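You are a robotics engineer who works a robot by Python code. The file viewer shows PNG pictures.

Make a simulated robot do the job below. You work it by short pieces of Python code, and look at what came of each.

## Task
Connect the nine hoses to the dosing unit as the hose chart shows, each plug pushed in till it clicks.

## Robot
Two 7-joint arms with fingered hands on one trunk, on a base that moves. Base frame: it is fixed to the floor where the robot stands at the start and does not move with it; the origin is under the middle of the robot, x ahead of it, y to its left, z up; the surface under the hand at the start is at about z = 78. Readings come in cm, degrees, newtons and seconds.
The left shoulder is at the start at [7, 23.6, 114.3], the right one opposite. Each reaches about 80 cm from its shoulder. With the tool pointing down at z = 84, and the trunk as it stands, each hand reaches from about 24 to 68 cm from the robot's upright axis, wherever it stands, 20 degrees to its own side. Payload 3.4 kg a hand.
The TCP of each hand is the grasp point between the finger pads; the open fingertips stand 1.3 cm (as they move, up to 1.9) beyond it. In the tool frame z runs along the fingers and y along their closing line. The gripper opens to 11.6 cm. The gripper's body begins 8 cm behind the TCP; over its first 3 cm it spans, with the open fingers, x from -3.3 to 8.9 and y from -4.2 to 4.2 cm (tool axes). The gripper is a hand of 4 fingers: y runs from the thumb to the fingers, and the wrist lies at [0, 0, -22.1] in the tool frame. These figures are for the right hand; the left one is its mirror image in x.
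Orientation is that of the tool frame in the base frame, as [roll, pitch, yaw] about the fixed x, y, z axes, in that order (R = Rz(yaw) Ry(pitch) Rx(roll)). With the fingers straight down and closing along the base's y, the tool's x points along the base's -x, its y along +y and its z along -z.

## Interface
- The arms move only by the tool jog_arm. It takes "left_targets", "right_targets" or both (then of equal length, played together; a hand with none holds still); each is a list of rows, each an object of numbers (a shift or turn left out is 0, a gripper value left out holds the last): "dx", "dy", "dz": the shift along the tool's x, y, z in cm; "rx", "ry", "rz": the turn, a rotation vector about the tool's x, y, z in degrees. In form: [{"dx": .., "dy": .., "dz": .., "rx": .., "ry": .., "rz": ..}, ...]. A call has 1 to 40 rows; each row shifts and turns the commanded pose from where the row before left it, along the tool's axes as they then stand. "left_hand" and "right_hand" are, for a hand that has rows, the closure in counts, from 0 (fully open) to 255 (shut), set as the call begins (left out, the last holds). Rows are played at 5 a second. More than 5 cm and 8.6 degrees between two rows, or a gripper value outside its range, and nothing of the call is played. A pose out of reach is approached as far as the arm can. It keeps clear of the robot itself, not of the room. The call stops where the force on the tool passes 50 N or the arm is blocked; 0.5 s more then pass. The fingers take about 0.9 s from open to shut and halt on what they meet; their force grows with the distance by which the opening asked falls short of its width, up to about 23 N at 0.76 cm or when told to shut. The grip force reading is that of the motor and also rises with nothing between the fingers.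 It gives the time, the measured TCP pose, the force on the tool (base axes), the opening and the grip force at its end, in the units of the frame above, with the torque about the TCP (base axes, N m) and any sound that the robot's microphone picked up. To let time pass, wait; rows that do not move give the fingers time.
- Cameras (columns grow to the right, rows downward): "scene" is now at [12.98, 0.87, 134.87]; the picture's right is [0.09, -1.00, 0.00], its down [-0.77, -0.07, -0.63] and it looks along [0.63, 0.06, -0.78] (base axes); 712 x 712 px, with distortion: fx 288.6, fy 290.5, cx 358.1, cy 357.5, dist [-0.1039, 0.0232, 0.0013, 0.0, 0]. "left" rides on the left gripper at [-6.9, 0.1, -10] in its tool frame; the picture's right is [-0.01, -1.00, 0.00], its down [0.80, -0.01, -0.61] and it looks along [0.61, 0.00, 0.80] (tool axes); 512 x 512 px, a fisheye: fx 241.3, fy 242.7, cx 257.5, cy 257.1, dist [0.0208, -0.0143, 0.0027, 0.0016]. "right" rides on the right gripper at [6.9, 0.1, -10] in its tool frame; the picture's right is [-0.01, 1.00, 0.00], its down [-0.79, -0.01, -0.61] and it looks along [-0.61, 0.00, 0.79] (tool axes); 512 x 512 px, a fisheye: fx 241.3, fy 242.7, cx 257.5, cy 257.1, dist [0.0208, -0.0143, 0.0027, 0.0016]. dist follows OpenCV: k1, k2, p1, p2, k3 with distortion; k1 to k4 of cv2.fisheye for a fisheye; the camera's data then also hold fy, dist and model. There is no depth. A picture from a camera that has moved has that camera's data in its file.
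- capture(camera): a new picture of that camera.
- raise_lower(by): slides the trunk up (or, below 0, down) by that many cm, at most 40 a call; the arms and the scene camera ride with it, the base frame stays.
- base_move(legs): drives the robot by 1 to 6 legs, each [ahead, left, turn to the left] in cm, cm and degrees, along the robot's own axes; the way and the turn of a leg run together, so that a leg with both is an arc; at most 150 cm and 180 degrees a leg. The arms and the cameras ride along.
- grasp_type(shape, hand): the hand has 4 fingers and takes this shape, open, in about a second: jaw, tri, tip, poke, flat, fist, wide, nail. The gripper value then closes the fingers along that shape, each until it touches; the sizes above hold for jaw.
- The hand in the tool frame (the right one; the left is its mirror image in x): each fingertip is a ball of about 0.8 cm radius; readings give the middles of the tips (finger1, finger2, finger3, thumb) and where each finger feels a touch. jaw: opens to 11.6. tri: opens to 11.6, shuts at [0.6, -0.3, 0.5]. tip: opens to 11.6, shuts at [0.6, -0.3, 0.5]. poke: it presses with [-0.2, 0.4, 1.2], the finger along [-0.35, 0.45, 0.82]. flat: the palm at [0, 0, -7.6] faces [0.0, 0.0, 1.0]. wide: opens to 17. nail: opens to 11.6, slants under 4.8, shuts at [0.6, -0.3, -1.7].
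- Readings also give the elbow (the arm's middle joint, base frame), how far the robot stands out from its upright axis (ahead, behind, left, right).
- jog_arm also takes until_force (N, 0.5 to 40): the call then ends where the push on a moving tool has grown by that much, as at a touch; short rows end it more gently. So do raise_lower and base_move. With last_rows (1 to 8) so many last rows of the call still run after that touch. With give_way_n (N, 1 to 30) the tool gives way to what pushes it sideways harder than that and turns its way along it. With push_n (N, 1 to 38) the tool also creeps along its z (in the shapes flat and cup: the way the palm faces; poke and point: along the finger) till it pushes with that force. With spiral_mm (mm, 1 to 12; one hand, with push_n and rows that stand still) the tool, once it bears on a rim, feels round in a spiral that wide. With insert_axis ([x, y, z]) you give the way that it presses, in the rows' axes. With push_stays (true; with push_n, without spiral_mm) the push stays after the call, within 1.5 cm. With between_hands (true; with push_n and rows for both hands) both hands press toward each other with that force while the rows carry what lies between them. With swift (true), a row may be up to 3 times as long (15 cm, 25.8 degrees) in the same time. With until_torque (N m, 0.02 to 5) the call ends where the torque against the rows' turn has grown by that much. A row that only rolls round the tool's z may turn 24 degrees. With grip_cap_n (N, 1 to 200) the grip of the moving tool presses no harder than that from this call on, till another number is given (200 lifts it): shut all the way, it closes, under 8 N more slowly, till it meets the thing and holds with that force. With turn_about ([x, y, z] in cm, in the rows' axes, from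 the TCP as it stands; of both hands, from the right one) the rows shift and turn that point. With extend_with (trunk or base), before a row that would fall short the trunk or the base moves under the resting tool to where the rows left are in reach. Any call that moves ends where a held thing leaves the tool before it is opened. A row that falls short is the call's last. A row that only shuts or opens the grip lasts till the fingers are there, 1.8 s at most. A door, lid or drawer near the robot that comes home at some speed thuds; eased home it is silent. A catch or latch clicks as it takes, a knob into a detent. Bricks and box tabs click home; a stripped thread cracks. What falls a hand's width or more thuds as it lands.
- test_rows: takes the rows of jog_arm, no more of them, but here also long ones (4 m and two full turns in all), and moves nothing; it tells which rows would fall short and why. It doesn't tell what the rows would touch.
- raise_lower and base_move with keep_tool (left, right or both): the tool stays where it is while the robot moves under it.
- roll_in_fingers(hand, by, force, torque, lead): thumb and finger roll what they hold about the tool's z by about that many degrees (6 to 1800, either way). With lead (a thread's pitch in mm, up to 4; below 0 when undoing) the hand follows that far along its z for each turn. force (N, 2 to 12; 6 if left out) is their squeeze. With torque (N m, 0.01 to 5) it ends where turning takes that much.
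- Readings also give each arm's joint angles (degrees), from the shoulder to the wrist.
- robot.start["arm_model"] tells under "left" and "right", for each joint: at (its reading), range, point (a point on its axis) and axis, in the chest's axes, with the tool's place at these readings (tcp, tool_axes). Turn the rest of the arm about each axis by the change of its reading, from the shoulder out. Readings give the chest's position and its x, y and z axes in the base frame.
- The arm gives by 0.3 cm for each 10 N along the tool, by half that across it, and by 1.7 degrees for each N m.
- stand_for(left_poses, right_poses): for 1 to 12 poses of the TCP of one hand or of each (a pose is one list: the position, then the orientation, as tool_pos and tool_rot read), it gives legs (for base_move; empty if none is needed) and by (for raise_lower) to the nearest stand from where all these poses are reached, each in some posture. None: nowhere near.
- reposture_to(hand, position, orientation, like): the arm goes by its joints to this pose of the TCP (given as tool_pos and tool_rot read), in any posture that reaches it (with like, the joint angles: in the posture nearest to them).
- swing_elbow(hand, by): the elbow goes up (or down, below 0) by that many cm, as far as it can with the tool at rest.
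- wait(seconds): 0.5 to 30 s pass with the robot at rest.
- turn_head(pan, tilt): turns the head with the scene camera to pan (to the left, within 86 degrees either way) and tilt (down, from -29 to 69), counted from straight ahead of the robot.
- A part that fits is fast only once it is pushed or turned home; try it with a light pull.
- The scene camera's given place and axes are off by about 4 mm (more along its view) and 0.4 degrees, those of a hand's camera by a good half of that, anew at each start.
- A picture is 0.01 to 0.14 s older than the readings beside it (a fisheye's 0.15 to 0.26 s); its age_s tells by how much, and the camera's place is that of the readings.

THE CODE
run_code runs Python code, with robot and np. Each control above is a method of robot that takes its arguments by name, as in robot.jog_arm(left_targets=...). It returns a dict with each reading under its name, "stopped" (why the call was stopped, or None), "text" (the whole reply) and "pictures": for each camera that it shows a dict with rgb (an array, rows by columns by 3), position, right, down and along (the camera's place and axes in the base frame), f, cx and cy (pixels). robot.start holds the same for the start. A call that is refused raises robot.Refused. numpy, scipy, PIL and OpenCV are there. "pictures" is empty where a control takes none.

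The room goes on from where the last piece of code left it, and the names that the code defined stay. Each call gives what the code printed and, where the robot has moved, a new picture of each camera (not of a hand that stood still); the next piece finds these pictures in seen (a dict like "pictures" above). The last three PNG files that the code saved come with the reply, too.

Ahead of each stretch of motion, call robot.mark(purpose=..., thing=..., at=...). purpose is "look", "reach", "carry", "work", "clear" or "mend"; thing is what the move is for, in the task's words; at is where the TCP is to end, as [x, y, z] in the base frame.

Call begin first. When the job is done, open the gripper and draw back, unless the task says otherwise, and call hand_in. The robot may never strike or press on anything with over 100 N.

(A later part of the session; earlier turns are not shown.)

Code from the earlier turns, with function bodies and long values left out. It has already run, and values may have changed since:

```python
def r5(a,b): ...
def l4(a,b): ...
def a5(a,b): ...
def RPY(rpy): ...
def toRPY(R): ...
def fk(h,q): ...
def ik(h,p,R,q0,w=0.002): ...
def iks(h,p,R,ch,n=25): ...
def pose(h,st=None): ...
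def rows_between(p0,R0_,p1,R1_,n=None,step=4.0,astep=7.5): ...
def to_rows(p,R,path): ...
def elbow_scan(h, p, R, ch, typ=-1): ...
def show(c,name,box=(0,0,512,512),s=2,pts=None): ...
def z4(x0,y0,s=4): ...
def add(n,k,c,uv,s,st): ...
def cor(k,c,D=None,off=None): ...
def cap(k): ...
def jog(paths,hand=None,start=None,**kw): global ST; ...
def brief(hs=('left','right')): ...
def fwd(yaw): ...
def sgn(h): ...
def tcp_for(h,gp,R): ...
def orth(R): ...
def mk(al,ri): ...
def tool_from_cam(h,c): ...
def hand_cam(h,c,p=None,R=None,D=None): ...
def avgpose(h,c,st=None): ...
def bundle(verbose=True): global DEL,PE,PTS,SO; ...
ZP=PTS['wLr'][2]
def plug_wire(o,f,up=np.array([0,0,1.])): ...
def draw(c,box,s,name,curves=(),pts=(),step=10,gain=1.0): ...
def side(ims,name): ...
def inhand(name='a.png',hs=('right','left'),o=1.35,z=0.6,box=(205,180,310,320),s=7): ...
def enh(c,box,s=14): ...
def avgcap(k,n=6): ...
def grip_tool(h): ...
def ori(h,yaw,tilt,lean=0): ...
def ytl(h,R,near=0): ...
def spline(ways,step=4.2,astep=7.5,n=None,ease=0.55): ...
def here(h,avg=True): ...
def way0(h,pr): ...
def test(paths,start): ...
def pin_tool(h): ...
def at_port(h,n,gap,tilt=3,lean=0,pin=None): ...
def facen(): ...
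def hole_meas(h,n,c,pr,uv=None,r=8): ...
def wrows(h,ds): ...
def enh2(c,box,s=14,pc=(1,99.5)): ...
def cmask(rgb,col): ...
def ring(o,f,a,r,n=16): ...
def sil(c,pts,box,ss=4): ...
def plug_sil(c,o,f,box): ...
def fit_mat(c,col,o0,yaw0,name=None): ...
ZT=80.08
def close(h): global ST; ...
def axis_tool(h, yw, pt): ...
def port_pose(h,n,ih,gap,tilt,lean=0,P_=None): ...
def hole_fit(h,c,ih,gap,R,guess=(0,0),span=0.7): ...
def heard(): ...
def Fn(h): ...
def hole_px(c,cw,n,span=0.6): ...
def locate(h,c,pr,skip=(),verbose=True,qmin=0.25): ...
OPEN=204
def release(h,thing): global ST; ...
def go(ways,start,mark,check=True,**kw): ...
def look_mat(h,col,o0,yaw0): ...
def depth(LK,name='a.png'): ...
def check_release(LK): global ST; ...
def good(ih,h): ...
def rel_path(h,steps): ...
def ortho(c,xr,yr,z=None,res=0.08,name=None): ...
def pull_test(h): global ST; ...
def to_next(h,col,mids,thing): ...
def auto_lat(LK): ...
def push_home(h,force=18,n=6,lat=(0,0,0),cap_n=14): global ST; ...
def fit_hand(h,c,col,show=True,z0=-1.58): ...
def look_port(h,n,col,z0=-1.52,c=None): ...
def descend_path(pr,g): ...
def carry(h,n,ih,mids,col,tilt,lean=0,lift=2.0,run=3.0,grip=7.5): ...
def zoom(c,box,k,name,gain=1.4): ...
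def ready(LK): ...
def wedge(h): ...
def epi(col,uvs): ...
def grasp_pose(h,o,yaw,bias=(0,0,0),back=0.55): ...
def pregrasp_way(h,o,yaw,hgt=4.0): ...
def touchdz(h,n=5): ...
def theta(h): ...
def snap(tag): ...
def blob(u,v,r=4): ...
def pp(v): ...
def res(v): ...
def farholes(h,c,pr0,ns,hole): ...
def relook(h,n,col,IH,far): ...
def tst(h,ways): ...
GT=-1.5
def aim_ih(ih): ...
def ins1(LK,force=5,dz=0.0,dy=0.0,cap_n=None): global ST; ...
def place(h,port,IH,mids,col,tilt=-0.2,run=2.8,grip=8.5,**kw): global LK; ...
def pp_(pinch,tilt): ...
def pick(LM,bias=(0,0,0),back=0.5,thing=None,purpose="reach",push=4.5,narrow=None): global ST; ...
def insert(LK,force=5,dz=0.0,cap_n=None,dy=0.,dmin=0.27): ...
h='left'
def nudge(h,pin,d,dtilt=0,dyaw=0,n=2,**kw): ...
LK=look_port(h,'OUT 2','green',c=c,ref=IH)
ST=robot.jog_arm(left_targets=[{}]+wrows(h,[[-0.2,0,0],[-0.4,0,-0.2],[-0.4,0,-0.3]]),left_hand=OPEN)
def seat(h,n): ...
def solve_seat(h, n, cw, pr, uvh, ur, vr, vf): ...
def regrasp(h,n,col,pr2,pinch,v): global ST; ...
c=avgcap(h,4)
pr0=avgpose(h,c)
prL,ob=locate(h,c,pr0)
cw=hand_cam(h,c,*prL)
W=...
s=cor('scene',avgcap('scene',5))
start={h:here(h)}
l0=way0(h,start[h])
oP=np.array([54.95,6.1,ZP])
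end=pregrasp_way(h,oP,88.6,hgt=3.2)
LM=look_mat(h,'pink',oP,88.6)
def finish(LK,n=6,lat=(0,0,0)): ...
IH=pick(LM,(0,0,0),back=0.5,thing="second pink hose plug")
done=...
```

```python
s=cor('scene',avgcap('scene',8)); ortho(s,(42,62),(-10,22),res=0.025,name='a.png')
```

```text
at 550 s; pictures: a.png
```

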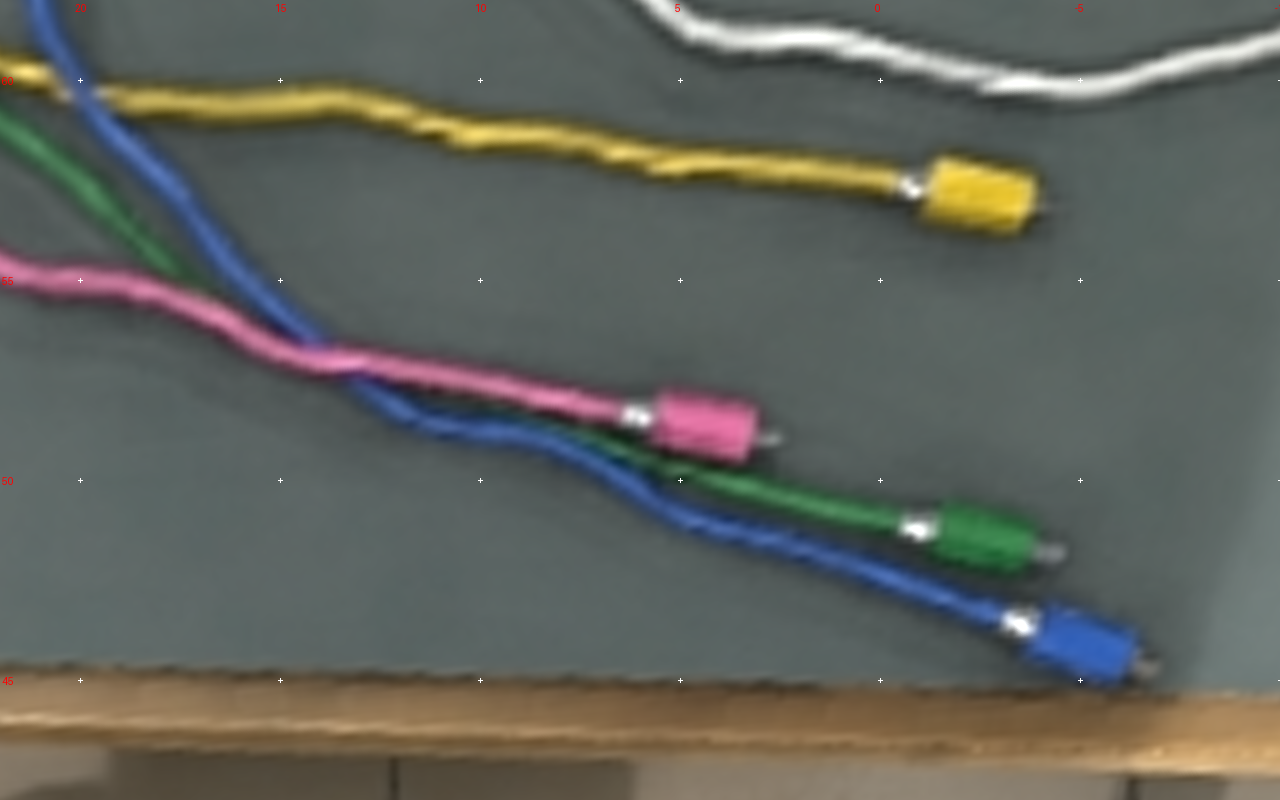

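```python
start={h:here(h)}; l0=way0(h,start[h]); oP=np.array([51.55,5.6,ZP]); end=pregrasp_way(h,oP-0.5*np.array([0,1,0]),-98,hgt=3.4); end[4]=-8
go({h:[l0,[l0[0]-1.2,l0[1]-0.1,l0[2]+3]+l0[3:],[61.5,24,94,-32,0,0],[53.5,12,88.5,-84,-5,0],end]},start,dict(purpose="reach",thing="second pink hose, free plug",at=[float(a) for a in np.round(end[:3],1)]))
LM=look_mat(h,'pink',oP,-98)
c=avgcap(h,2); draw(c,(180,150,330,330),6,'b.png',gain=1.4)
```

```text
t 555.1 stopped: None | base [18.77, 16.01, 0.1]
  left [51.6, 6.66, 81.78] [-179.8, 8.2, -98.0] F [0.0, -0.6, 1.1]  M [-0.01, -0.03, 0.02] w 2.31 g 0.1 
    tips [[-1.91, 2.06, -1.67], [1.94, 2.04, -1.71], [1.88, -1.99, -1.69], [-1.91, -2.05, -1.65]] q [78.0, -6.3, -98.4, 89.5, 77.6, -91.0, -90.5]
plug [51.56  6.04 80.09] -100.4 score -3.17 vs expected [0.01 0.44]
at 555 s; pictures: scene, left, a.png, b.png
```

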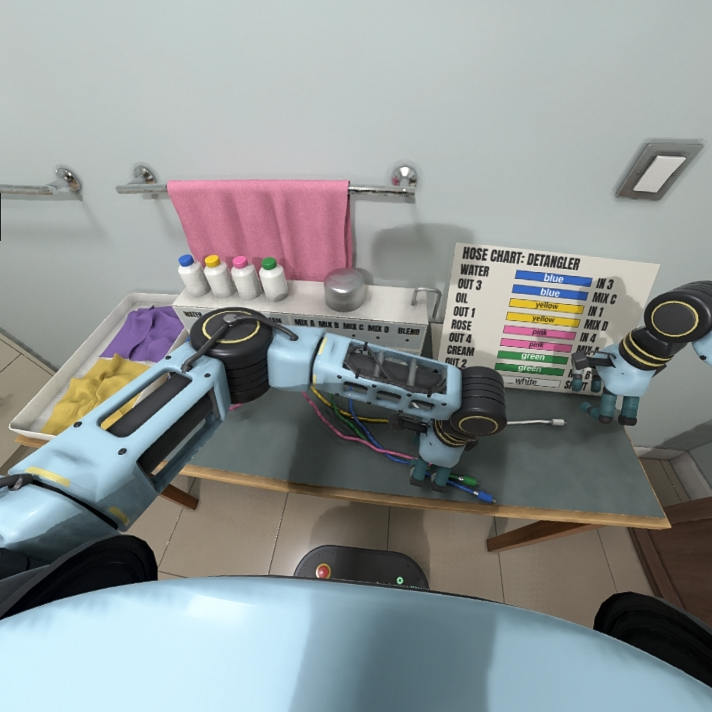

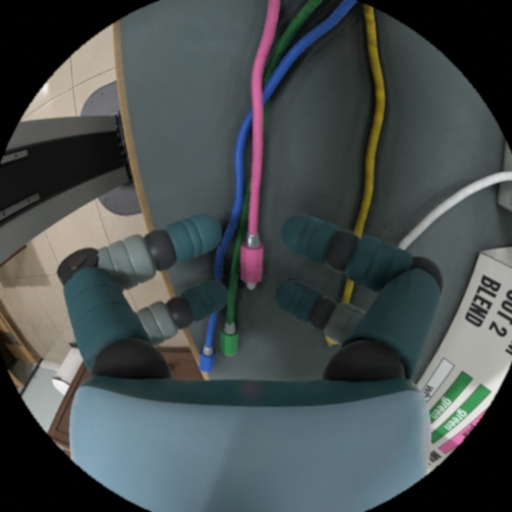

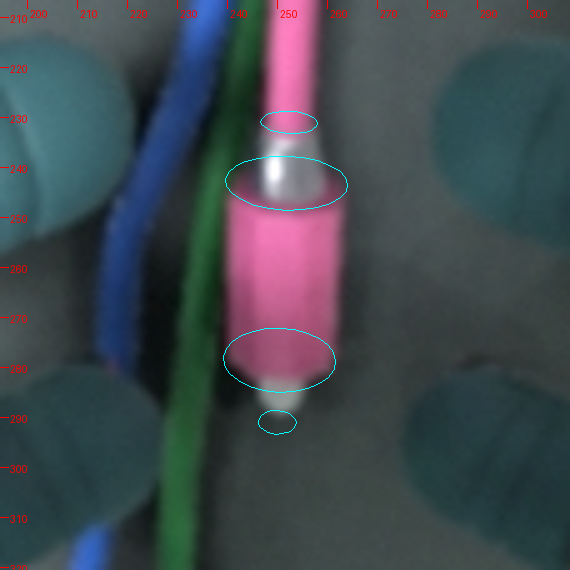

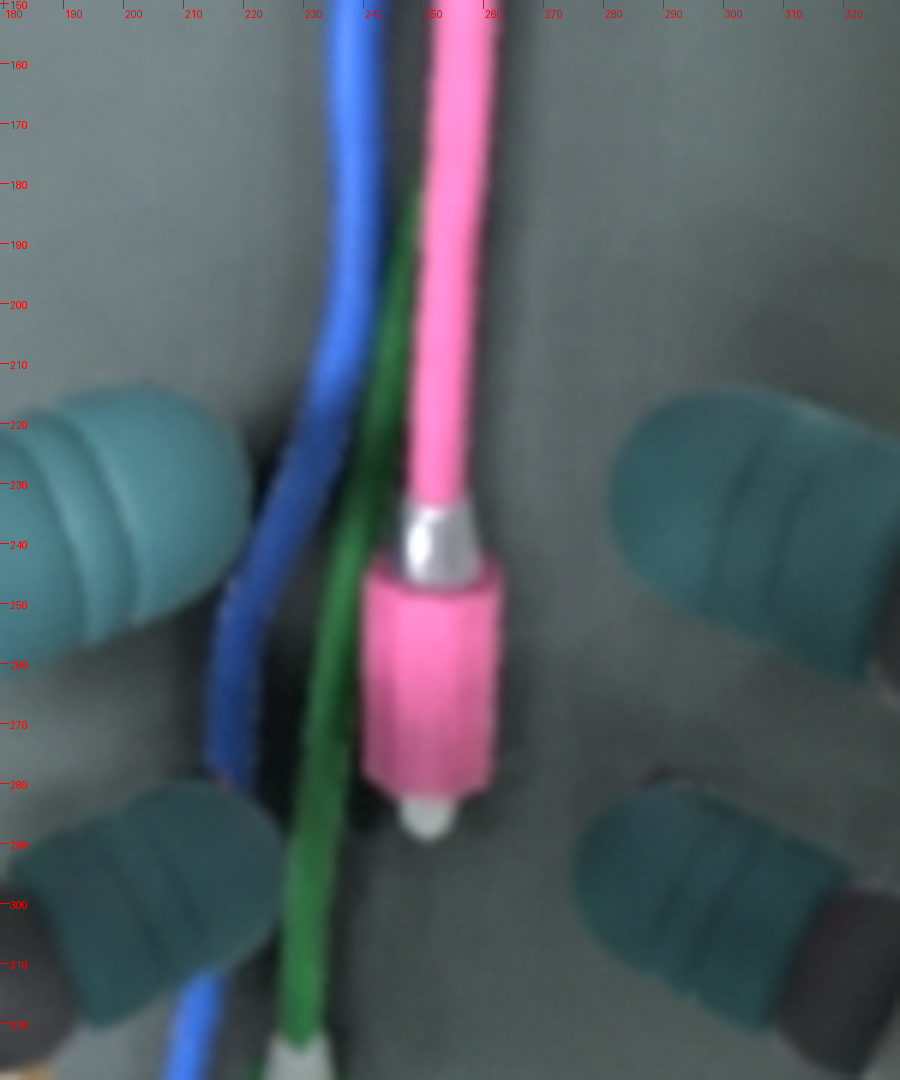

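```python
R0=ori(h,-100,-8); gp=LM['o']+1.0*fwd(-100); gp[2]=ZT+0.78; p0=tcp_for(h,gp,R0)
R1=ori(h,-90,-8); gp1=gp+[3.2,0.05,0]; p1=tcp_for(h,gp1,R1)
robot.mark(purpose="work",thing="second pink hose, free plug: slide it clear of the green hose",at=p1.round(1).tolist())
jog({h:[(p0+[0,0,dz],R0) for dz in (1.7,0.9,0.35,0.0)]},start={h:LM['pr']},hand={h:224},until_force=3); brief((h,))
jog({h:rows_between(p0,R0,p1,R1,n=5)},start={h:(p0,R0)},until_force=4); brief((h,))
R2=ori(h,-88,GT); p2=tcp_for(h,gp1+[-0.15,0.5,1.0],R2)
jog({h:[(p1+[-0.1,0,0.3],R1),((p1+p2)/2+[0,0,0.3],ori(h,-89,-5)),(p2,R2)]},start={h:(p1,R1)},hand={h:OPEN}); brief((h,))
LM=look_mat(h,'pink',gp1-1.0*fwd(-88),-90)
```

```text
t 556.6 stopped: None | base [18.77, 16.01, 0.1]
  left [51.84, 6.99, 79.61] [179.7, 7.7, -100.1] F [-0.5, 0.2, 0.5]  M [0.04, 0.01, 0.0] w 1.41 g 0.0 
    tips [[-1.87, 1.52, -1.71], [1.91, 1.56, -1.72], [1.8, -1.53, -1.82], [-1.9, -1.52, -1.72]] q [76.1, -5.5, -100.4, 88.8, 75.8, -88.5, -93.4]
t 558.3 stopped: None | base [18.77, 16.01, 0.1]
  left [54.62, 7.08, 79.54] [179.5, 7.9, -90.3] F [-0.4, 1.2, 0.8]  M [-0.02, 0.02, -0.01] w 1.45 g 0.0 
    tips [[-1.87, 1.52, -1.71], [1.91, 1.56, -1.72], [1.8, -1.53, -1.82], [-1.9, -1.52, -1.72]] q [75.5, -5.8, -98.7, 81.9, 76.8, -88.9, -90.4]
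  >> left_touch: [-, [1.86, 1.05, -1.1], -, -]
t 559.4 stopped: None | base [18.77, 16.01, 0.1]
  left [54.3, 7.31, 80.28] [179.7, 1.2, -88.1] F [0.3, -0.7, -1.0]  M [0.03, 0.01, 0.02] w 2.37 g 0.1 
    tips [[-1.89, 2.0, -1.76], [1.89, 2.0, -1.67], [1.87, -1.94, -1.83], [-1.95, -2.02, -1.74]] q [75.0, 0.8, -96.6, 90.2, 75.1, -84.5, -87.0]
plug [53.57  5.7  80.09] -84.3 score -2.2 vs expected [-0.99 -0.4 ]
at 559 s; pictures: scene, left, a.png
```

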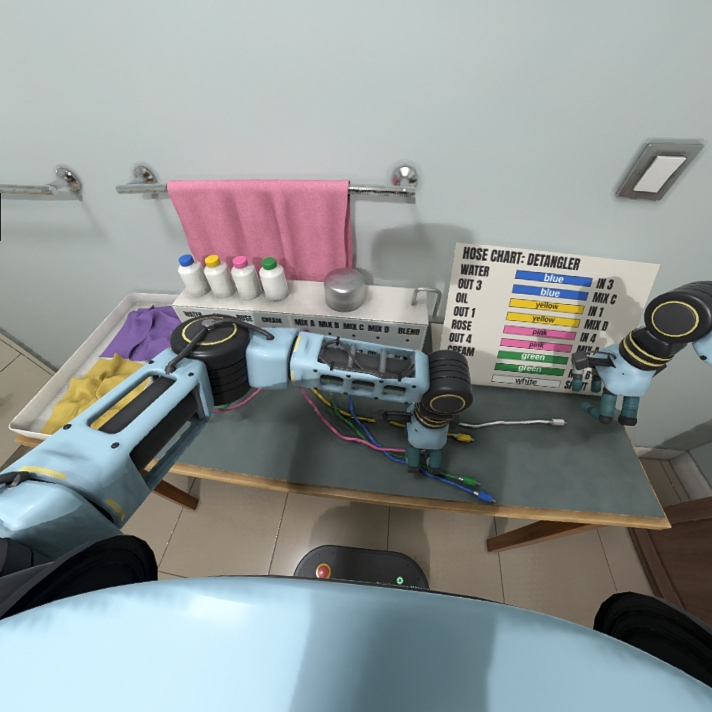

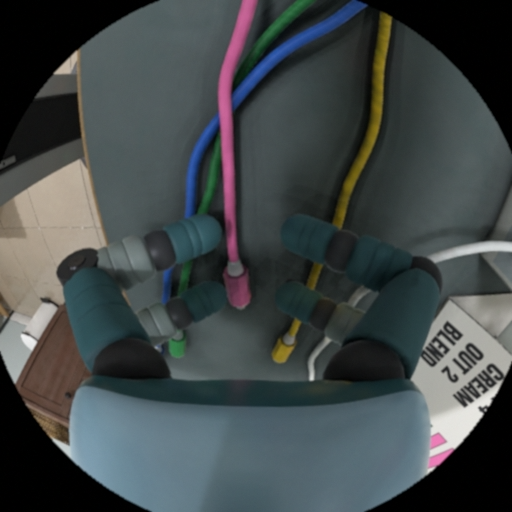

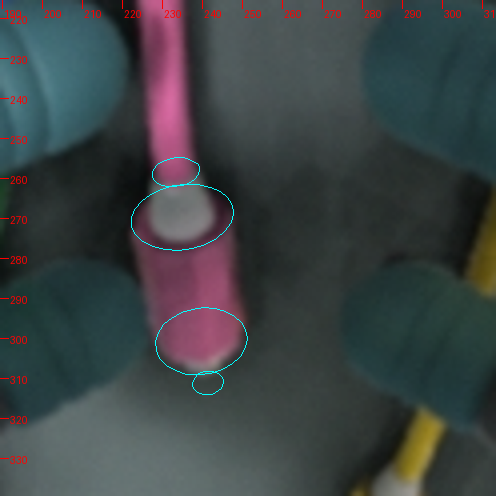

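```python
c=avgcap(h,3); pr=avgpose(h,c); cw=hand_cam(h,c,*pr)
ortho(cw,(48,60),(1,17),z=79.6,res=0.015,name='a.png'); print(pr[0],LM['o'])
```

```text
[54.38  7.27 80.18] [53.57  5.7  80.09]
at 559 s; pictures: a.png
```

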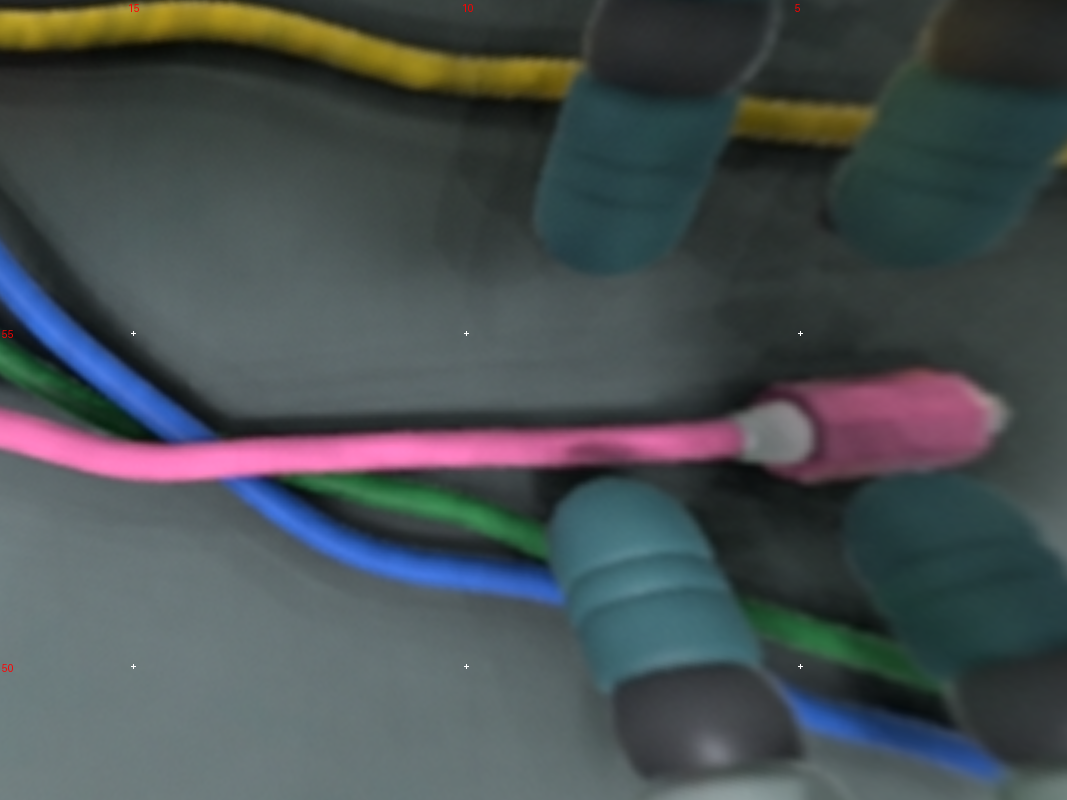

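```python
GT=-4.0; LM2=dict(LM,o=LM['o']+0.45*fwd(LM['yaw'])-0.45*fwd(-95),yaw=-95)
done=False
IH=pick(LM2,(0,0,0),back=0.45,thing="second pink hose, free plug",narrow=213); GT=-1.5
c=cap(h); draw(c,(190,130,320,345),5,'a.png',gain=1.4)
```

```text
t 562.0 stopped: stopped in row 10 (left hand): the force on the tool changed by as much as was asked; the commanded pose now lies on the row's line, as far along as the tool got | base [18.77, 16.01, 0.1]
  left [53.82, 7.48, 78.49] [-179.9, 3.8, -94.7] F [0.8, -0.6, 2.3]  M [0.02, 0.02, 0.02] w 1.87 g 0.1 
    tips [[-1.95, 1.71, -1.75], [1.93, 1.68, -1.82], [1.93, -1.67, -1.79], [-1.86, -1.84, -1.71]] q [74.1, -1.7, -99.3, 88.1, 73.9, -84.8, -92.3]
  >> left_touch: [-, [2.35, 1.51, -0.81], -, -]
  >> stopped in row 10 (left hand): the force on the tool changed by as much as was asked; the commanded pose now lies on the row's line, as far along as the tool got
t 564.1 stopped: None | base [18.77, 16.01, 0.1]
  left [53.81, 7.46, 78.46] [-179.9, 3.8, -94.7] F [0.4, -0.3, 3.9] [0.55, 0.38, 3.95] M [-0.11, 0.04, 0.0] w 0.19 g 3.1 
    tips [[-1.92, 1.0, -1.63], [1.91, 1.3, -1.85], [1.86, -1.36, -1.83], [-1.92, -0.77, -1.61]] q [74.1, -1.6, -99.3, 88.2, 73.8, -84.6, -92.3]
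  >> left_touch: [-, [1.97, 0.81, -1.34], [2.07, -0.9, -1.26], -]
t 564.8 stopped: None | base [18.77, 16.0, 0.1]
  left [53.78, 7.41, 78.41] [-179.9, 3.8, -94.7] F [-0.2, 0.2, 3.7] [0.29, -0.15, 3.45] M [-0.07, -0.02, 0.0] w 0.19 g 5.4 
    tips [[-1.92, 1.0, -1.63], [1.91, 1.3, -1.85], [1.89, -1.28, -1.85], [-1.92, -0.77, -1.61]] q [74.0, -1.6, -99.4, 88.1, 73.7, -84.6, -92.3]
  >> left_touch: [-, [2.04, 0.63, -1.55], [1.98, -0.84, -1.5], -]
in hand: back 0.36 y -0.08 z -1.58 yaw -1.5 pitch 2.4 pin [ 5.16 -0.16 -1.72]
ball height 80.05
at 565 s; pictures: scene, left, b.png, a.png
```

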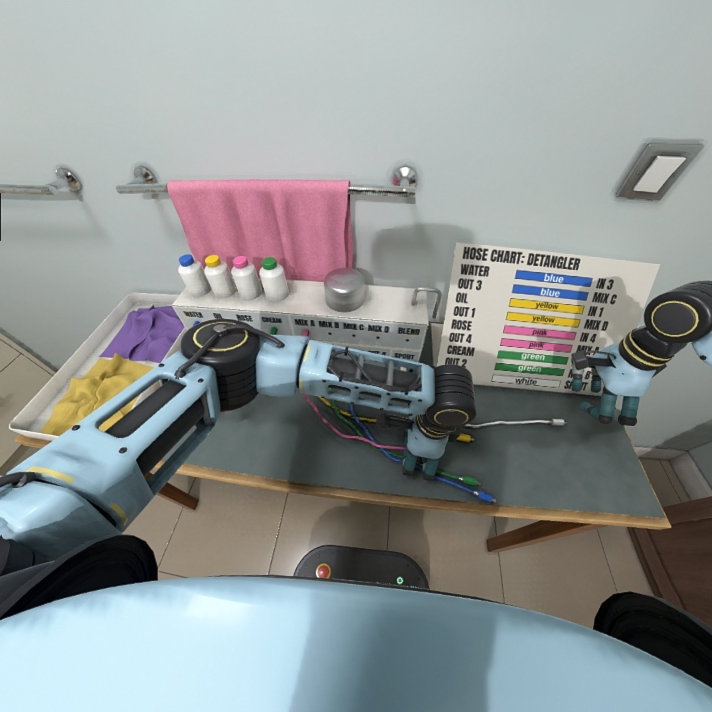

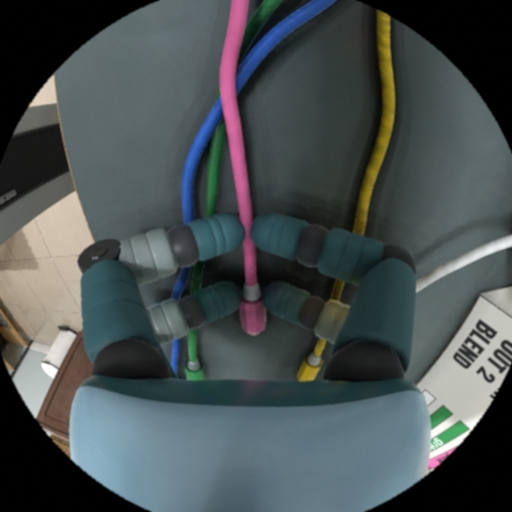

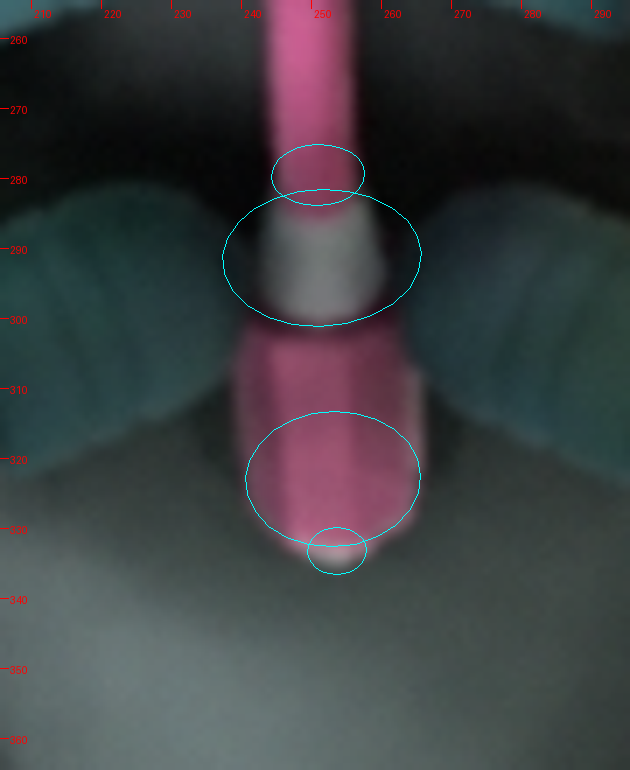

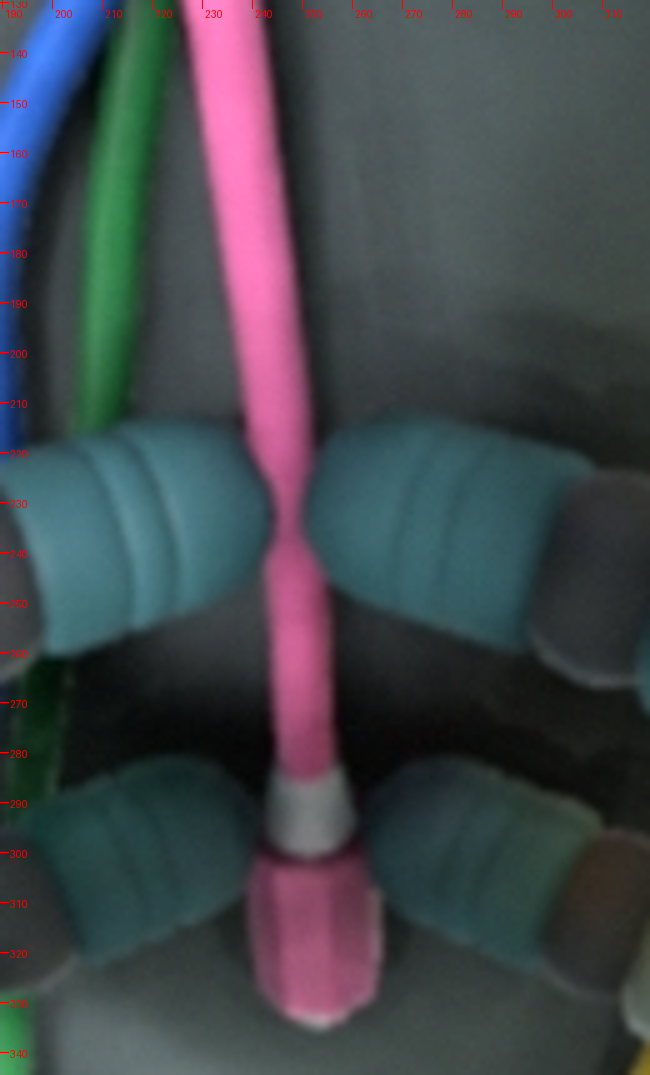

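```python
def ready(LK):
    ok=LK is not None and LK['q']>3.3 and np.linalg.norm(LK['lat'])<0.55 and 0.8<LK['gap']<2.0 and abs(LK['ih']['yaw'])<8 and abs(LK['ih']['pitch'])<4.5 and 0.25<LK['ih']['back']<1.0
    if not ok: print('NOT READY')
    return ok
done=place('left','OUT 4',IH,[[55,9.5,83.5,-72,-2,0],[58.3,14.7,83.5,-28,-0.8,0]],'pink',tilt=-0.5,run=2.6)
print(done)
```

```text
t 569.6 stopped: None | base [18.77, 16.01, 0.1]
  left [65.56, 16.43, 82.12] [-179.9, 0.4, -3.0] F [-0.4, 0.1, 0.4]  M [-0.01, 0.02, 0.05] w 0.19 g 8.3 
    tips [[-1.84, 0.94, -1.71], [1.92, 1.16, -1.75], [1.89, -1.28, -1.85], [-1.87, -0.67, -1.63]] q [73.3, 14.5, -85.9, 83.2, 74.2, -88.0, -24.7]
  >> left_touch: [-, [1.8, 0.73, -1.82], [1.9, -0.71, -1.81], -]
in hand: back 0.35 y -0.08 z -1.54 yaw -1.4 pitch 1.8 pin [ 5.17 -0.16 -1.65]
landmarks [('MIX B', array([436.45, 434.33]), 0.511775016784668)]
gap 1.14 offset (left,up) by map [ 0.13 -0.03] seen [ 0.23 -0.03] q 5.3 plug heading -0.3 pitch 1.4
sunk by 0.03 theta [-9.  4.]
False
at 570 s; pictures: scene, left, c.png
```

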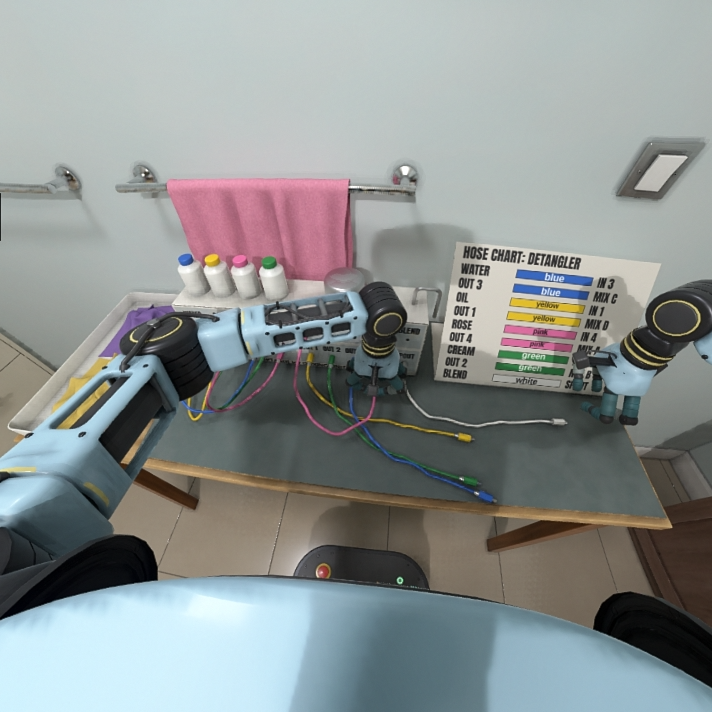

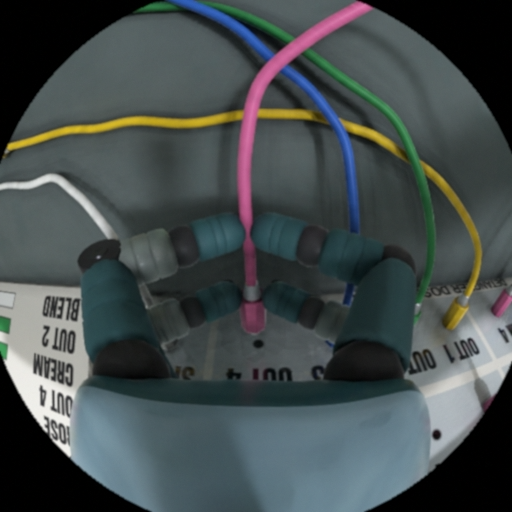

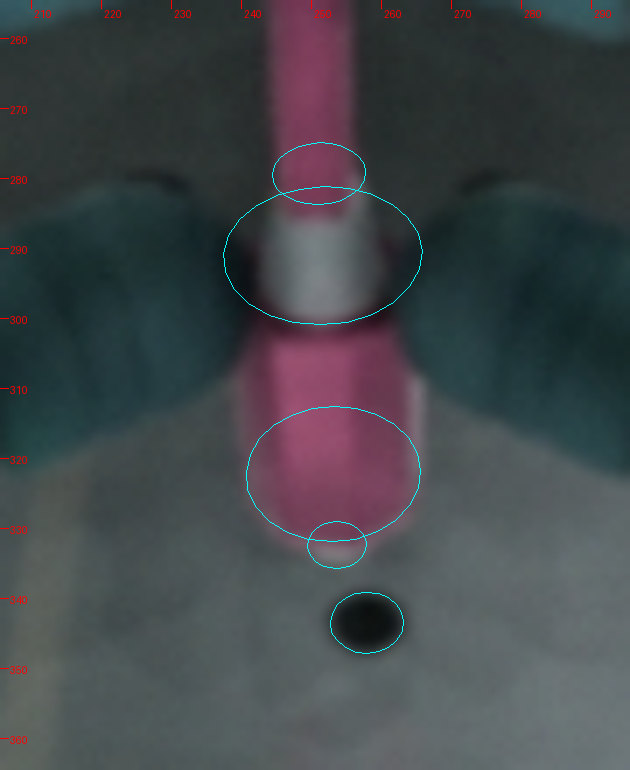

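```python
def touchz(h,n=3):
    global ST
    out=[]
    for i in range(n):
        ST=robot.wait(seconds=0.5); out.append(theta(h))
    th=np.mean(np.concatenate(out)); zt=np.array(ST[h+'_fingertips'])[1:3,2].mean(); print(out,th,zt); return zt+1.28*np.sin(np.radians(th))
zp=touchz(h); print('plug z by touch',zp)
c=avgcap(h,4); pr0=avgpose(h,c); cw=hand_cam(h,c,*pr0)
r1=hole_px(c,cw,'OUT 4'); r2=hole_px(c,cw,'MIX B'); print(r1,r2)
prL,ob=locate(h,c,pr0,qmin=0.15)
ih=fit_hand(h,c,'pink',z0=zp-0.04); d=PTS['OUT 4']-prL[0]-prL[1]@ih['pin']; print('gap',d@facen(),'lat',d-(d@facen())*facen()); ih['im'].save('b.png')
```

```text
[array([-12.,   2.]), array([-15.,   1.]), array([ 4., -1.])] -3.5 -1.8
plug z by touch -1.8781421306046169
(array([257.9 , 342.83]), 0.4598456621170044, 75.85542297363281) (array([435.77, 433.81]), 0.5079991221427917, 169.09153747558594)
landmarks [('MIX B', 0.51, 0.0), ('OUT 4', 0.46, 0.0)] shift [ 0.04 -0.12  0.01  0.03  0.01 -0.02]
in hand: back 0.77 y -0.10 z -1.90 yaw -2.0 pitch 0.0 pin [ 4.74 -0.2  -1.9 ]
gap 1.5317249311860823 lat [ 0.    0.18 -0.32]
at 571 s; pictures: scene, b.png
```

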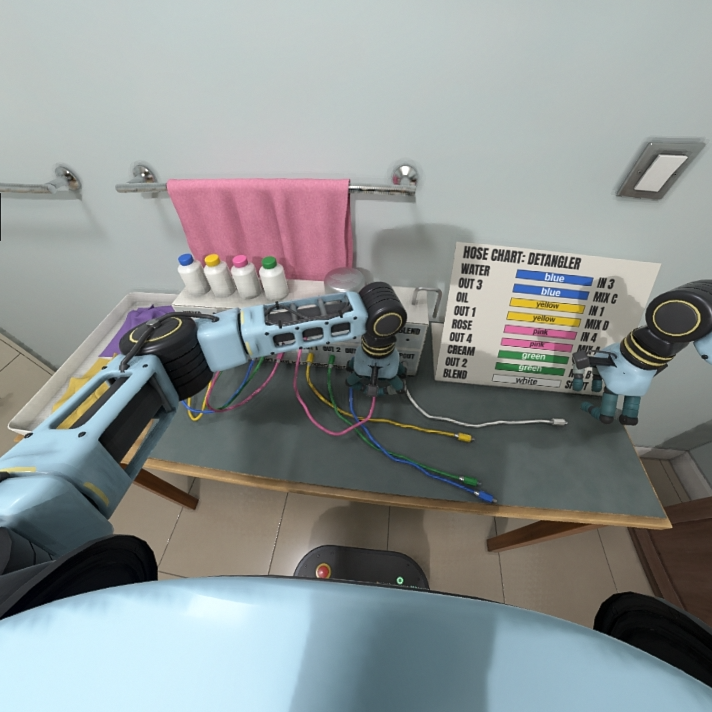

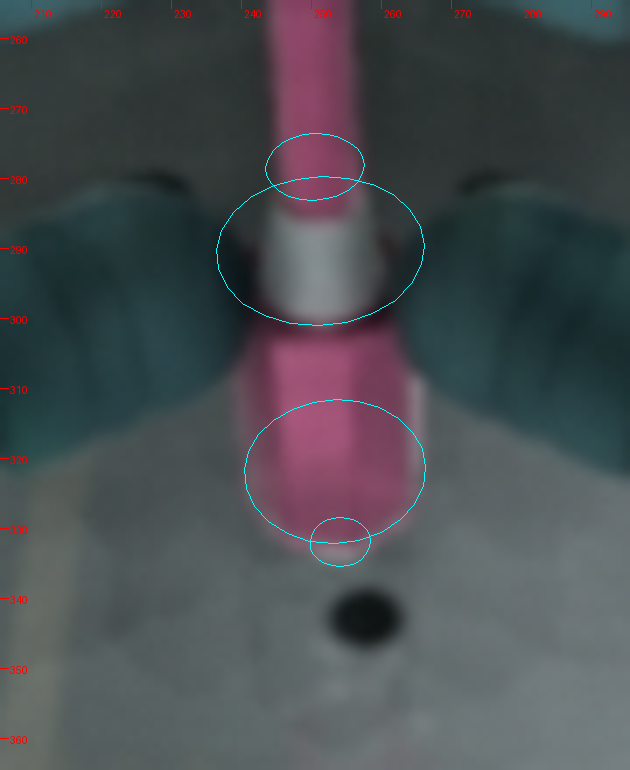

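```python
ih=fit_hand(h,c,'pink',z0=-1.77,show=False)
LK.update(pr=prL,pr0=pr0,ih=ih,gap=1.42,lat=np.array([0,0.19,-0.21]))
done=insert(LK); print(done)
```

```text
in hand: back 0.60 y -0.09 z -1.76 yaw -1.6 pitch 0.7 pin [ 4.92 -0.18 -1.79]
t 573.6 stopped: stopped in row 10 (left hand): the force on the tool changed by as much as was asked; the commanded pose now lies on the row's line, as far along as the tool got | base [18.77, 16.0, 0.1]
  left [67.57, 16.56, 82.05] [-180.0, 0.2, -3.2] F [-1.4, -0.6, -0.7]  M [0.05, 0.01, 0.02] w 0.22 g 8.9 
    tips [[-1.84, 0.94, -1.71], [1.92, 1.16, -1.75], [1.89, -1.28, -1.85], [-1.87, -0.67, -1.63]] q [73.5, 13.1, -85.5, 78.5, 74.2, -87.5, -28.1]
  >> left_touch: [-, [1.78, 0.71, -1.62], [1.91, -0.63, -1.81], -]
  >> stopped in row 10 (left hand): the force on the tool changed by as much as was asked; the commanded pose now lies on the row's line, as far along as the tool got
in hand: back 0.58 y -0.09 z -1.72 yaw -0.9 pitch 0.5 pin [ 4.94 -0.14 -1.75]
landmarks [('MIX B', array([450.51, 427.91]), 0.5334732532501221)]
depth 0.44 (by travel 0.40) pin off axis [0.   0.17 0.06] landmarks 1
t 575.4 stopped: None | base [18.75, 16.01, 0.1]
  left [68.22, 16.56, 82.04] [-179.9, 0.1, -3.4] F [-15.9, 1.8, 0.7]  M [-0.02, -0.29, 0.03] w 0.15 g 16.3 
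    tips [[-1.92, 0.88, -1.68], [1.89, 1.06, -1.81], [1.88, -1.17, -1.82], [-1.97, -0.68, -1.66]] q [73.6, 11.8, -85.3, 75.1, 74.3, -87.2, -30.2]
  >> left_touch: [-, [1.76, 0.53, -1.81], [1.92, -0.69, -1.81], -]
  >> heard: snap
[0. 1.]
in hand: back 0.59 y -0.10 z -1.72 yaw -0.8 pitch 0.7 pin [ 4.93 -0.15 -1.76]
landmarks [('MIX B', array([458.77, 424.17]), 0.5278692245483398)]
depth 1.15 (by travel 1.13) pin off axis [0.   0.13 0.1 ] landmarks 1
pull 1.04 force 4.8 [] [67.95, 16.71, 81.96] [4.8, -0.99, -0.23]
True
at 577 s; pictures: scene, left, a.png, b.png
```

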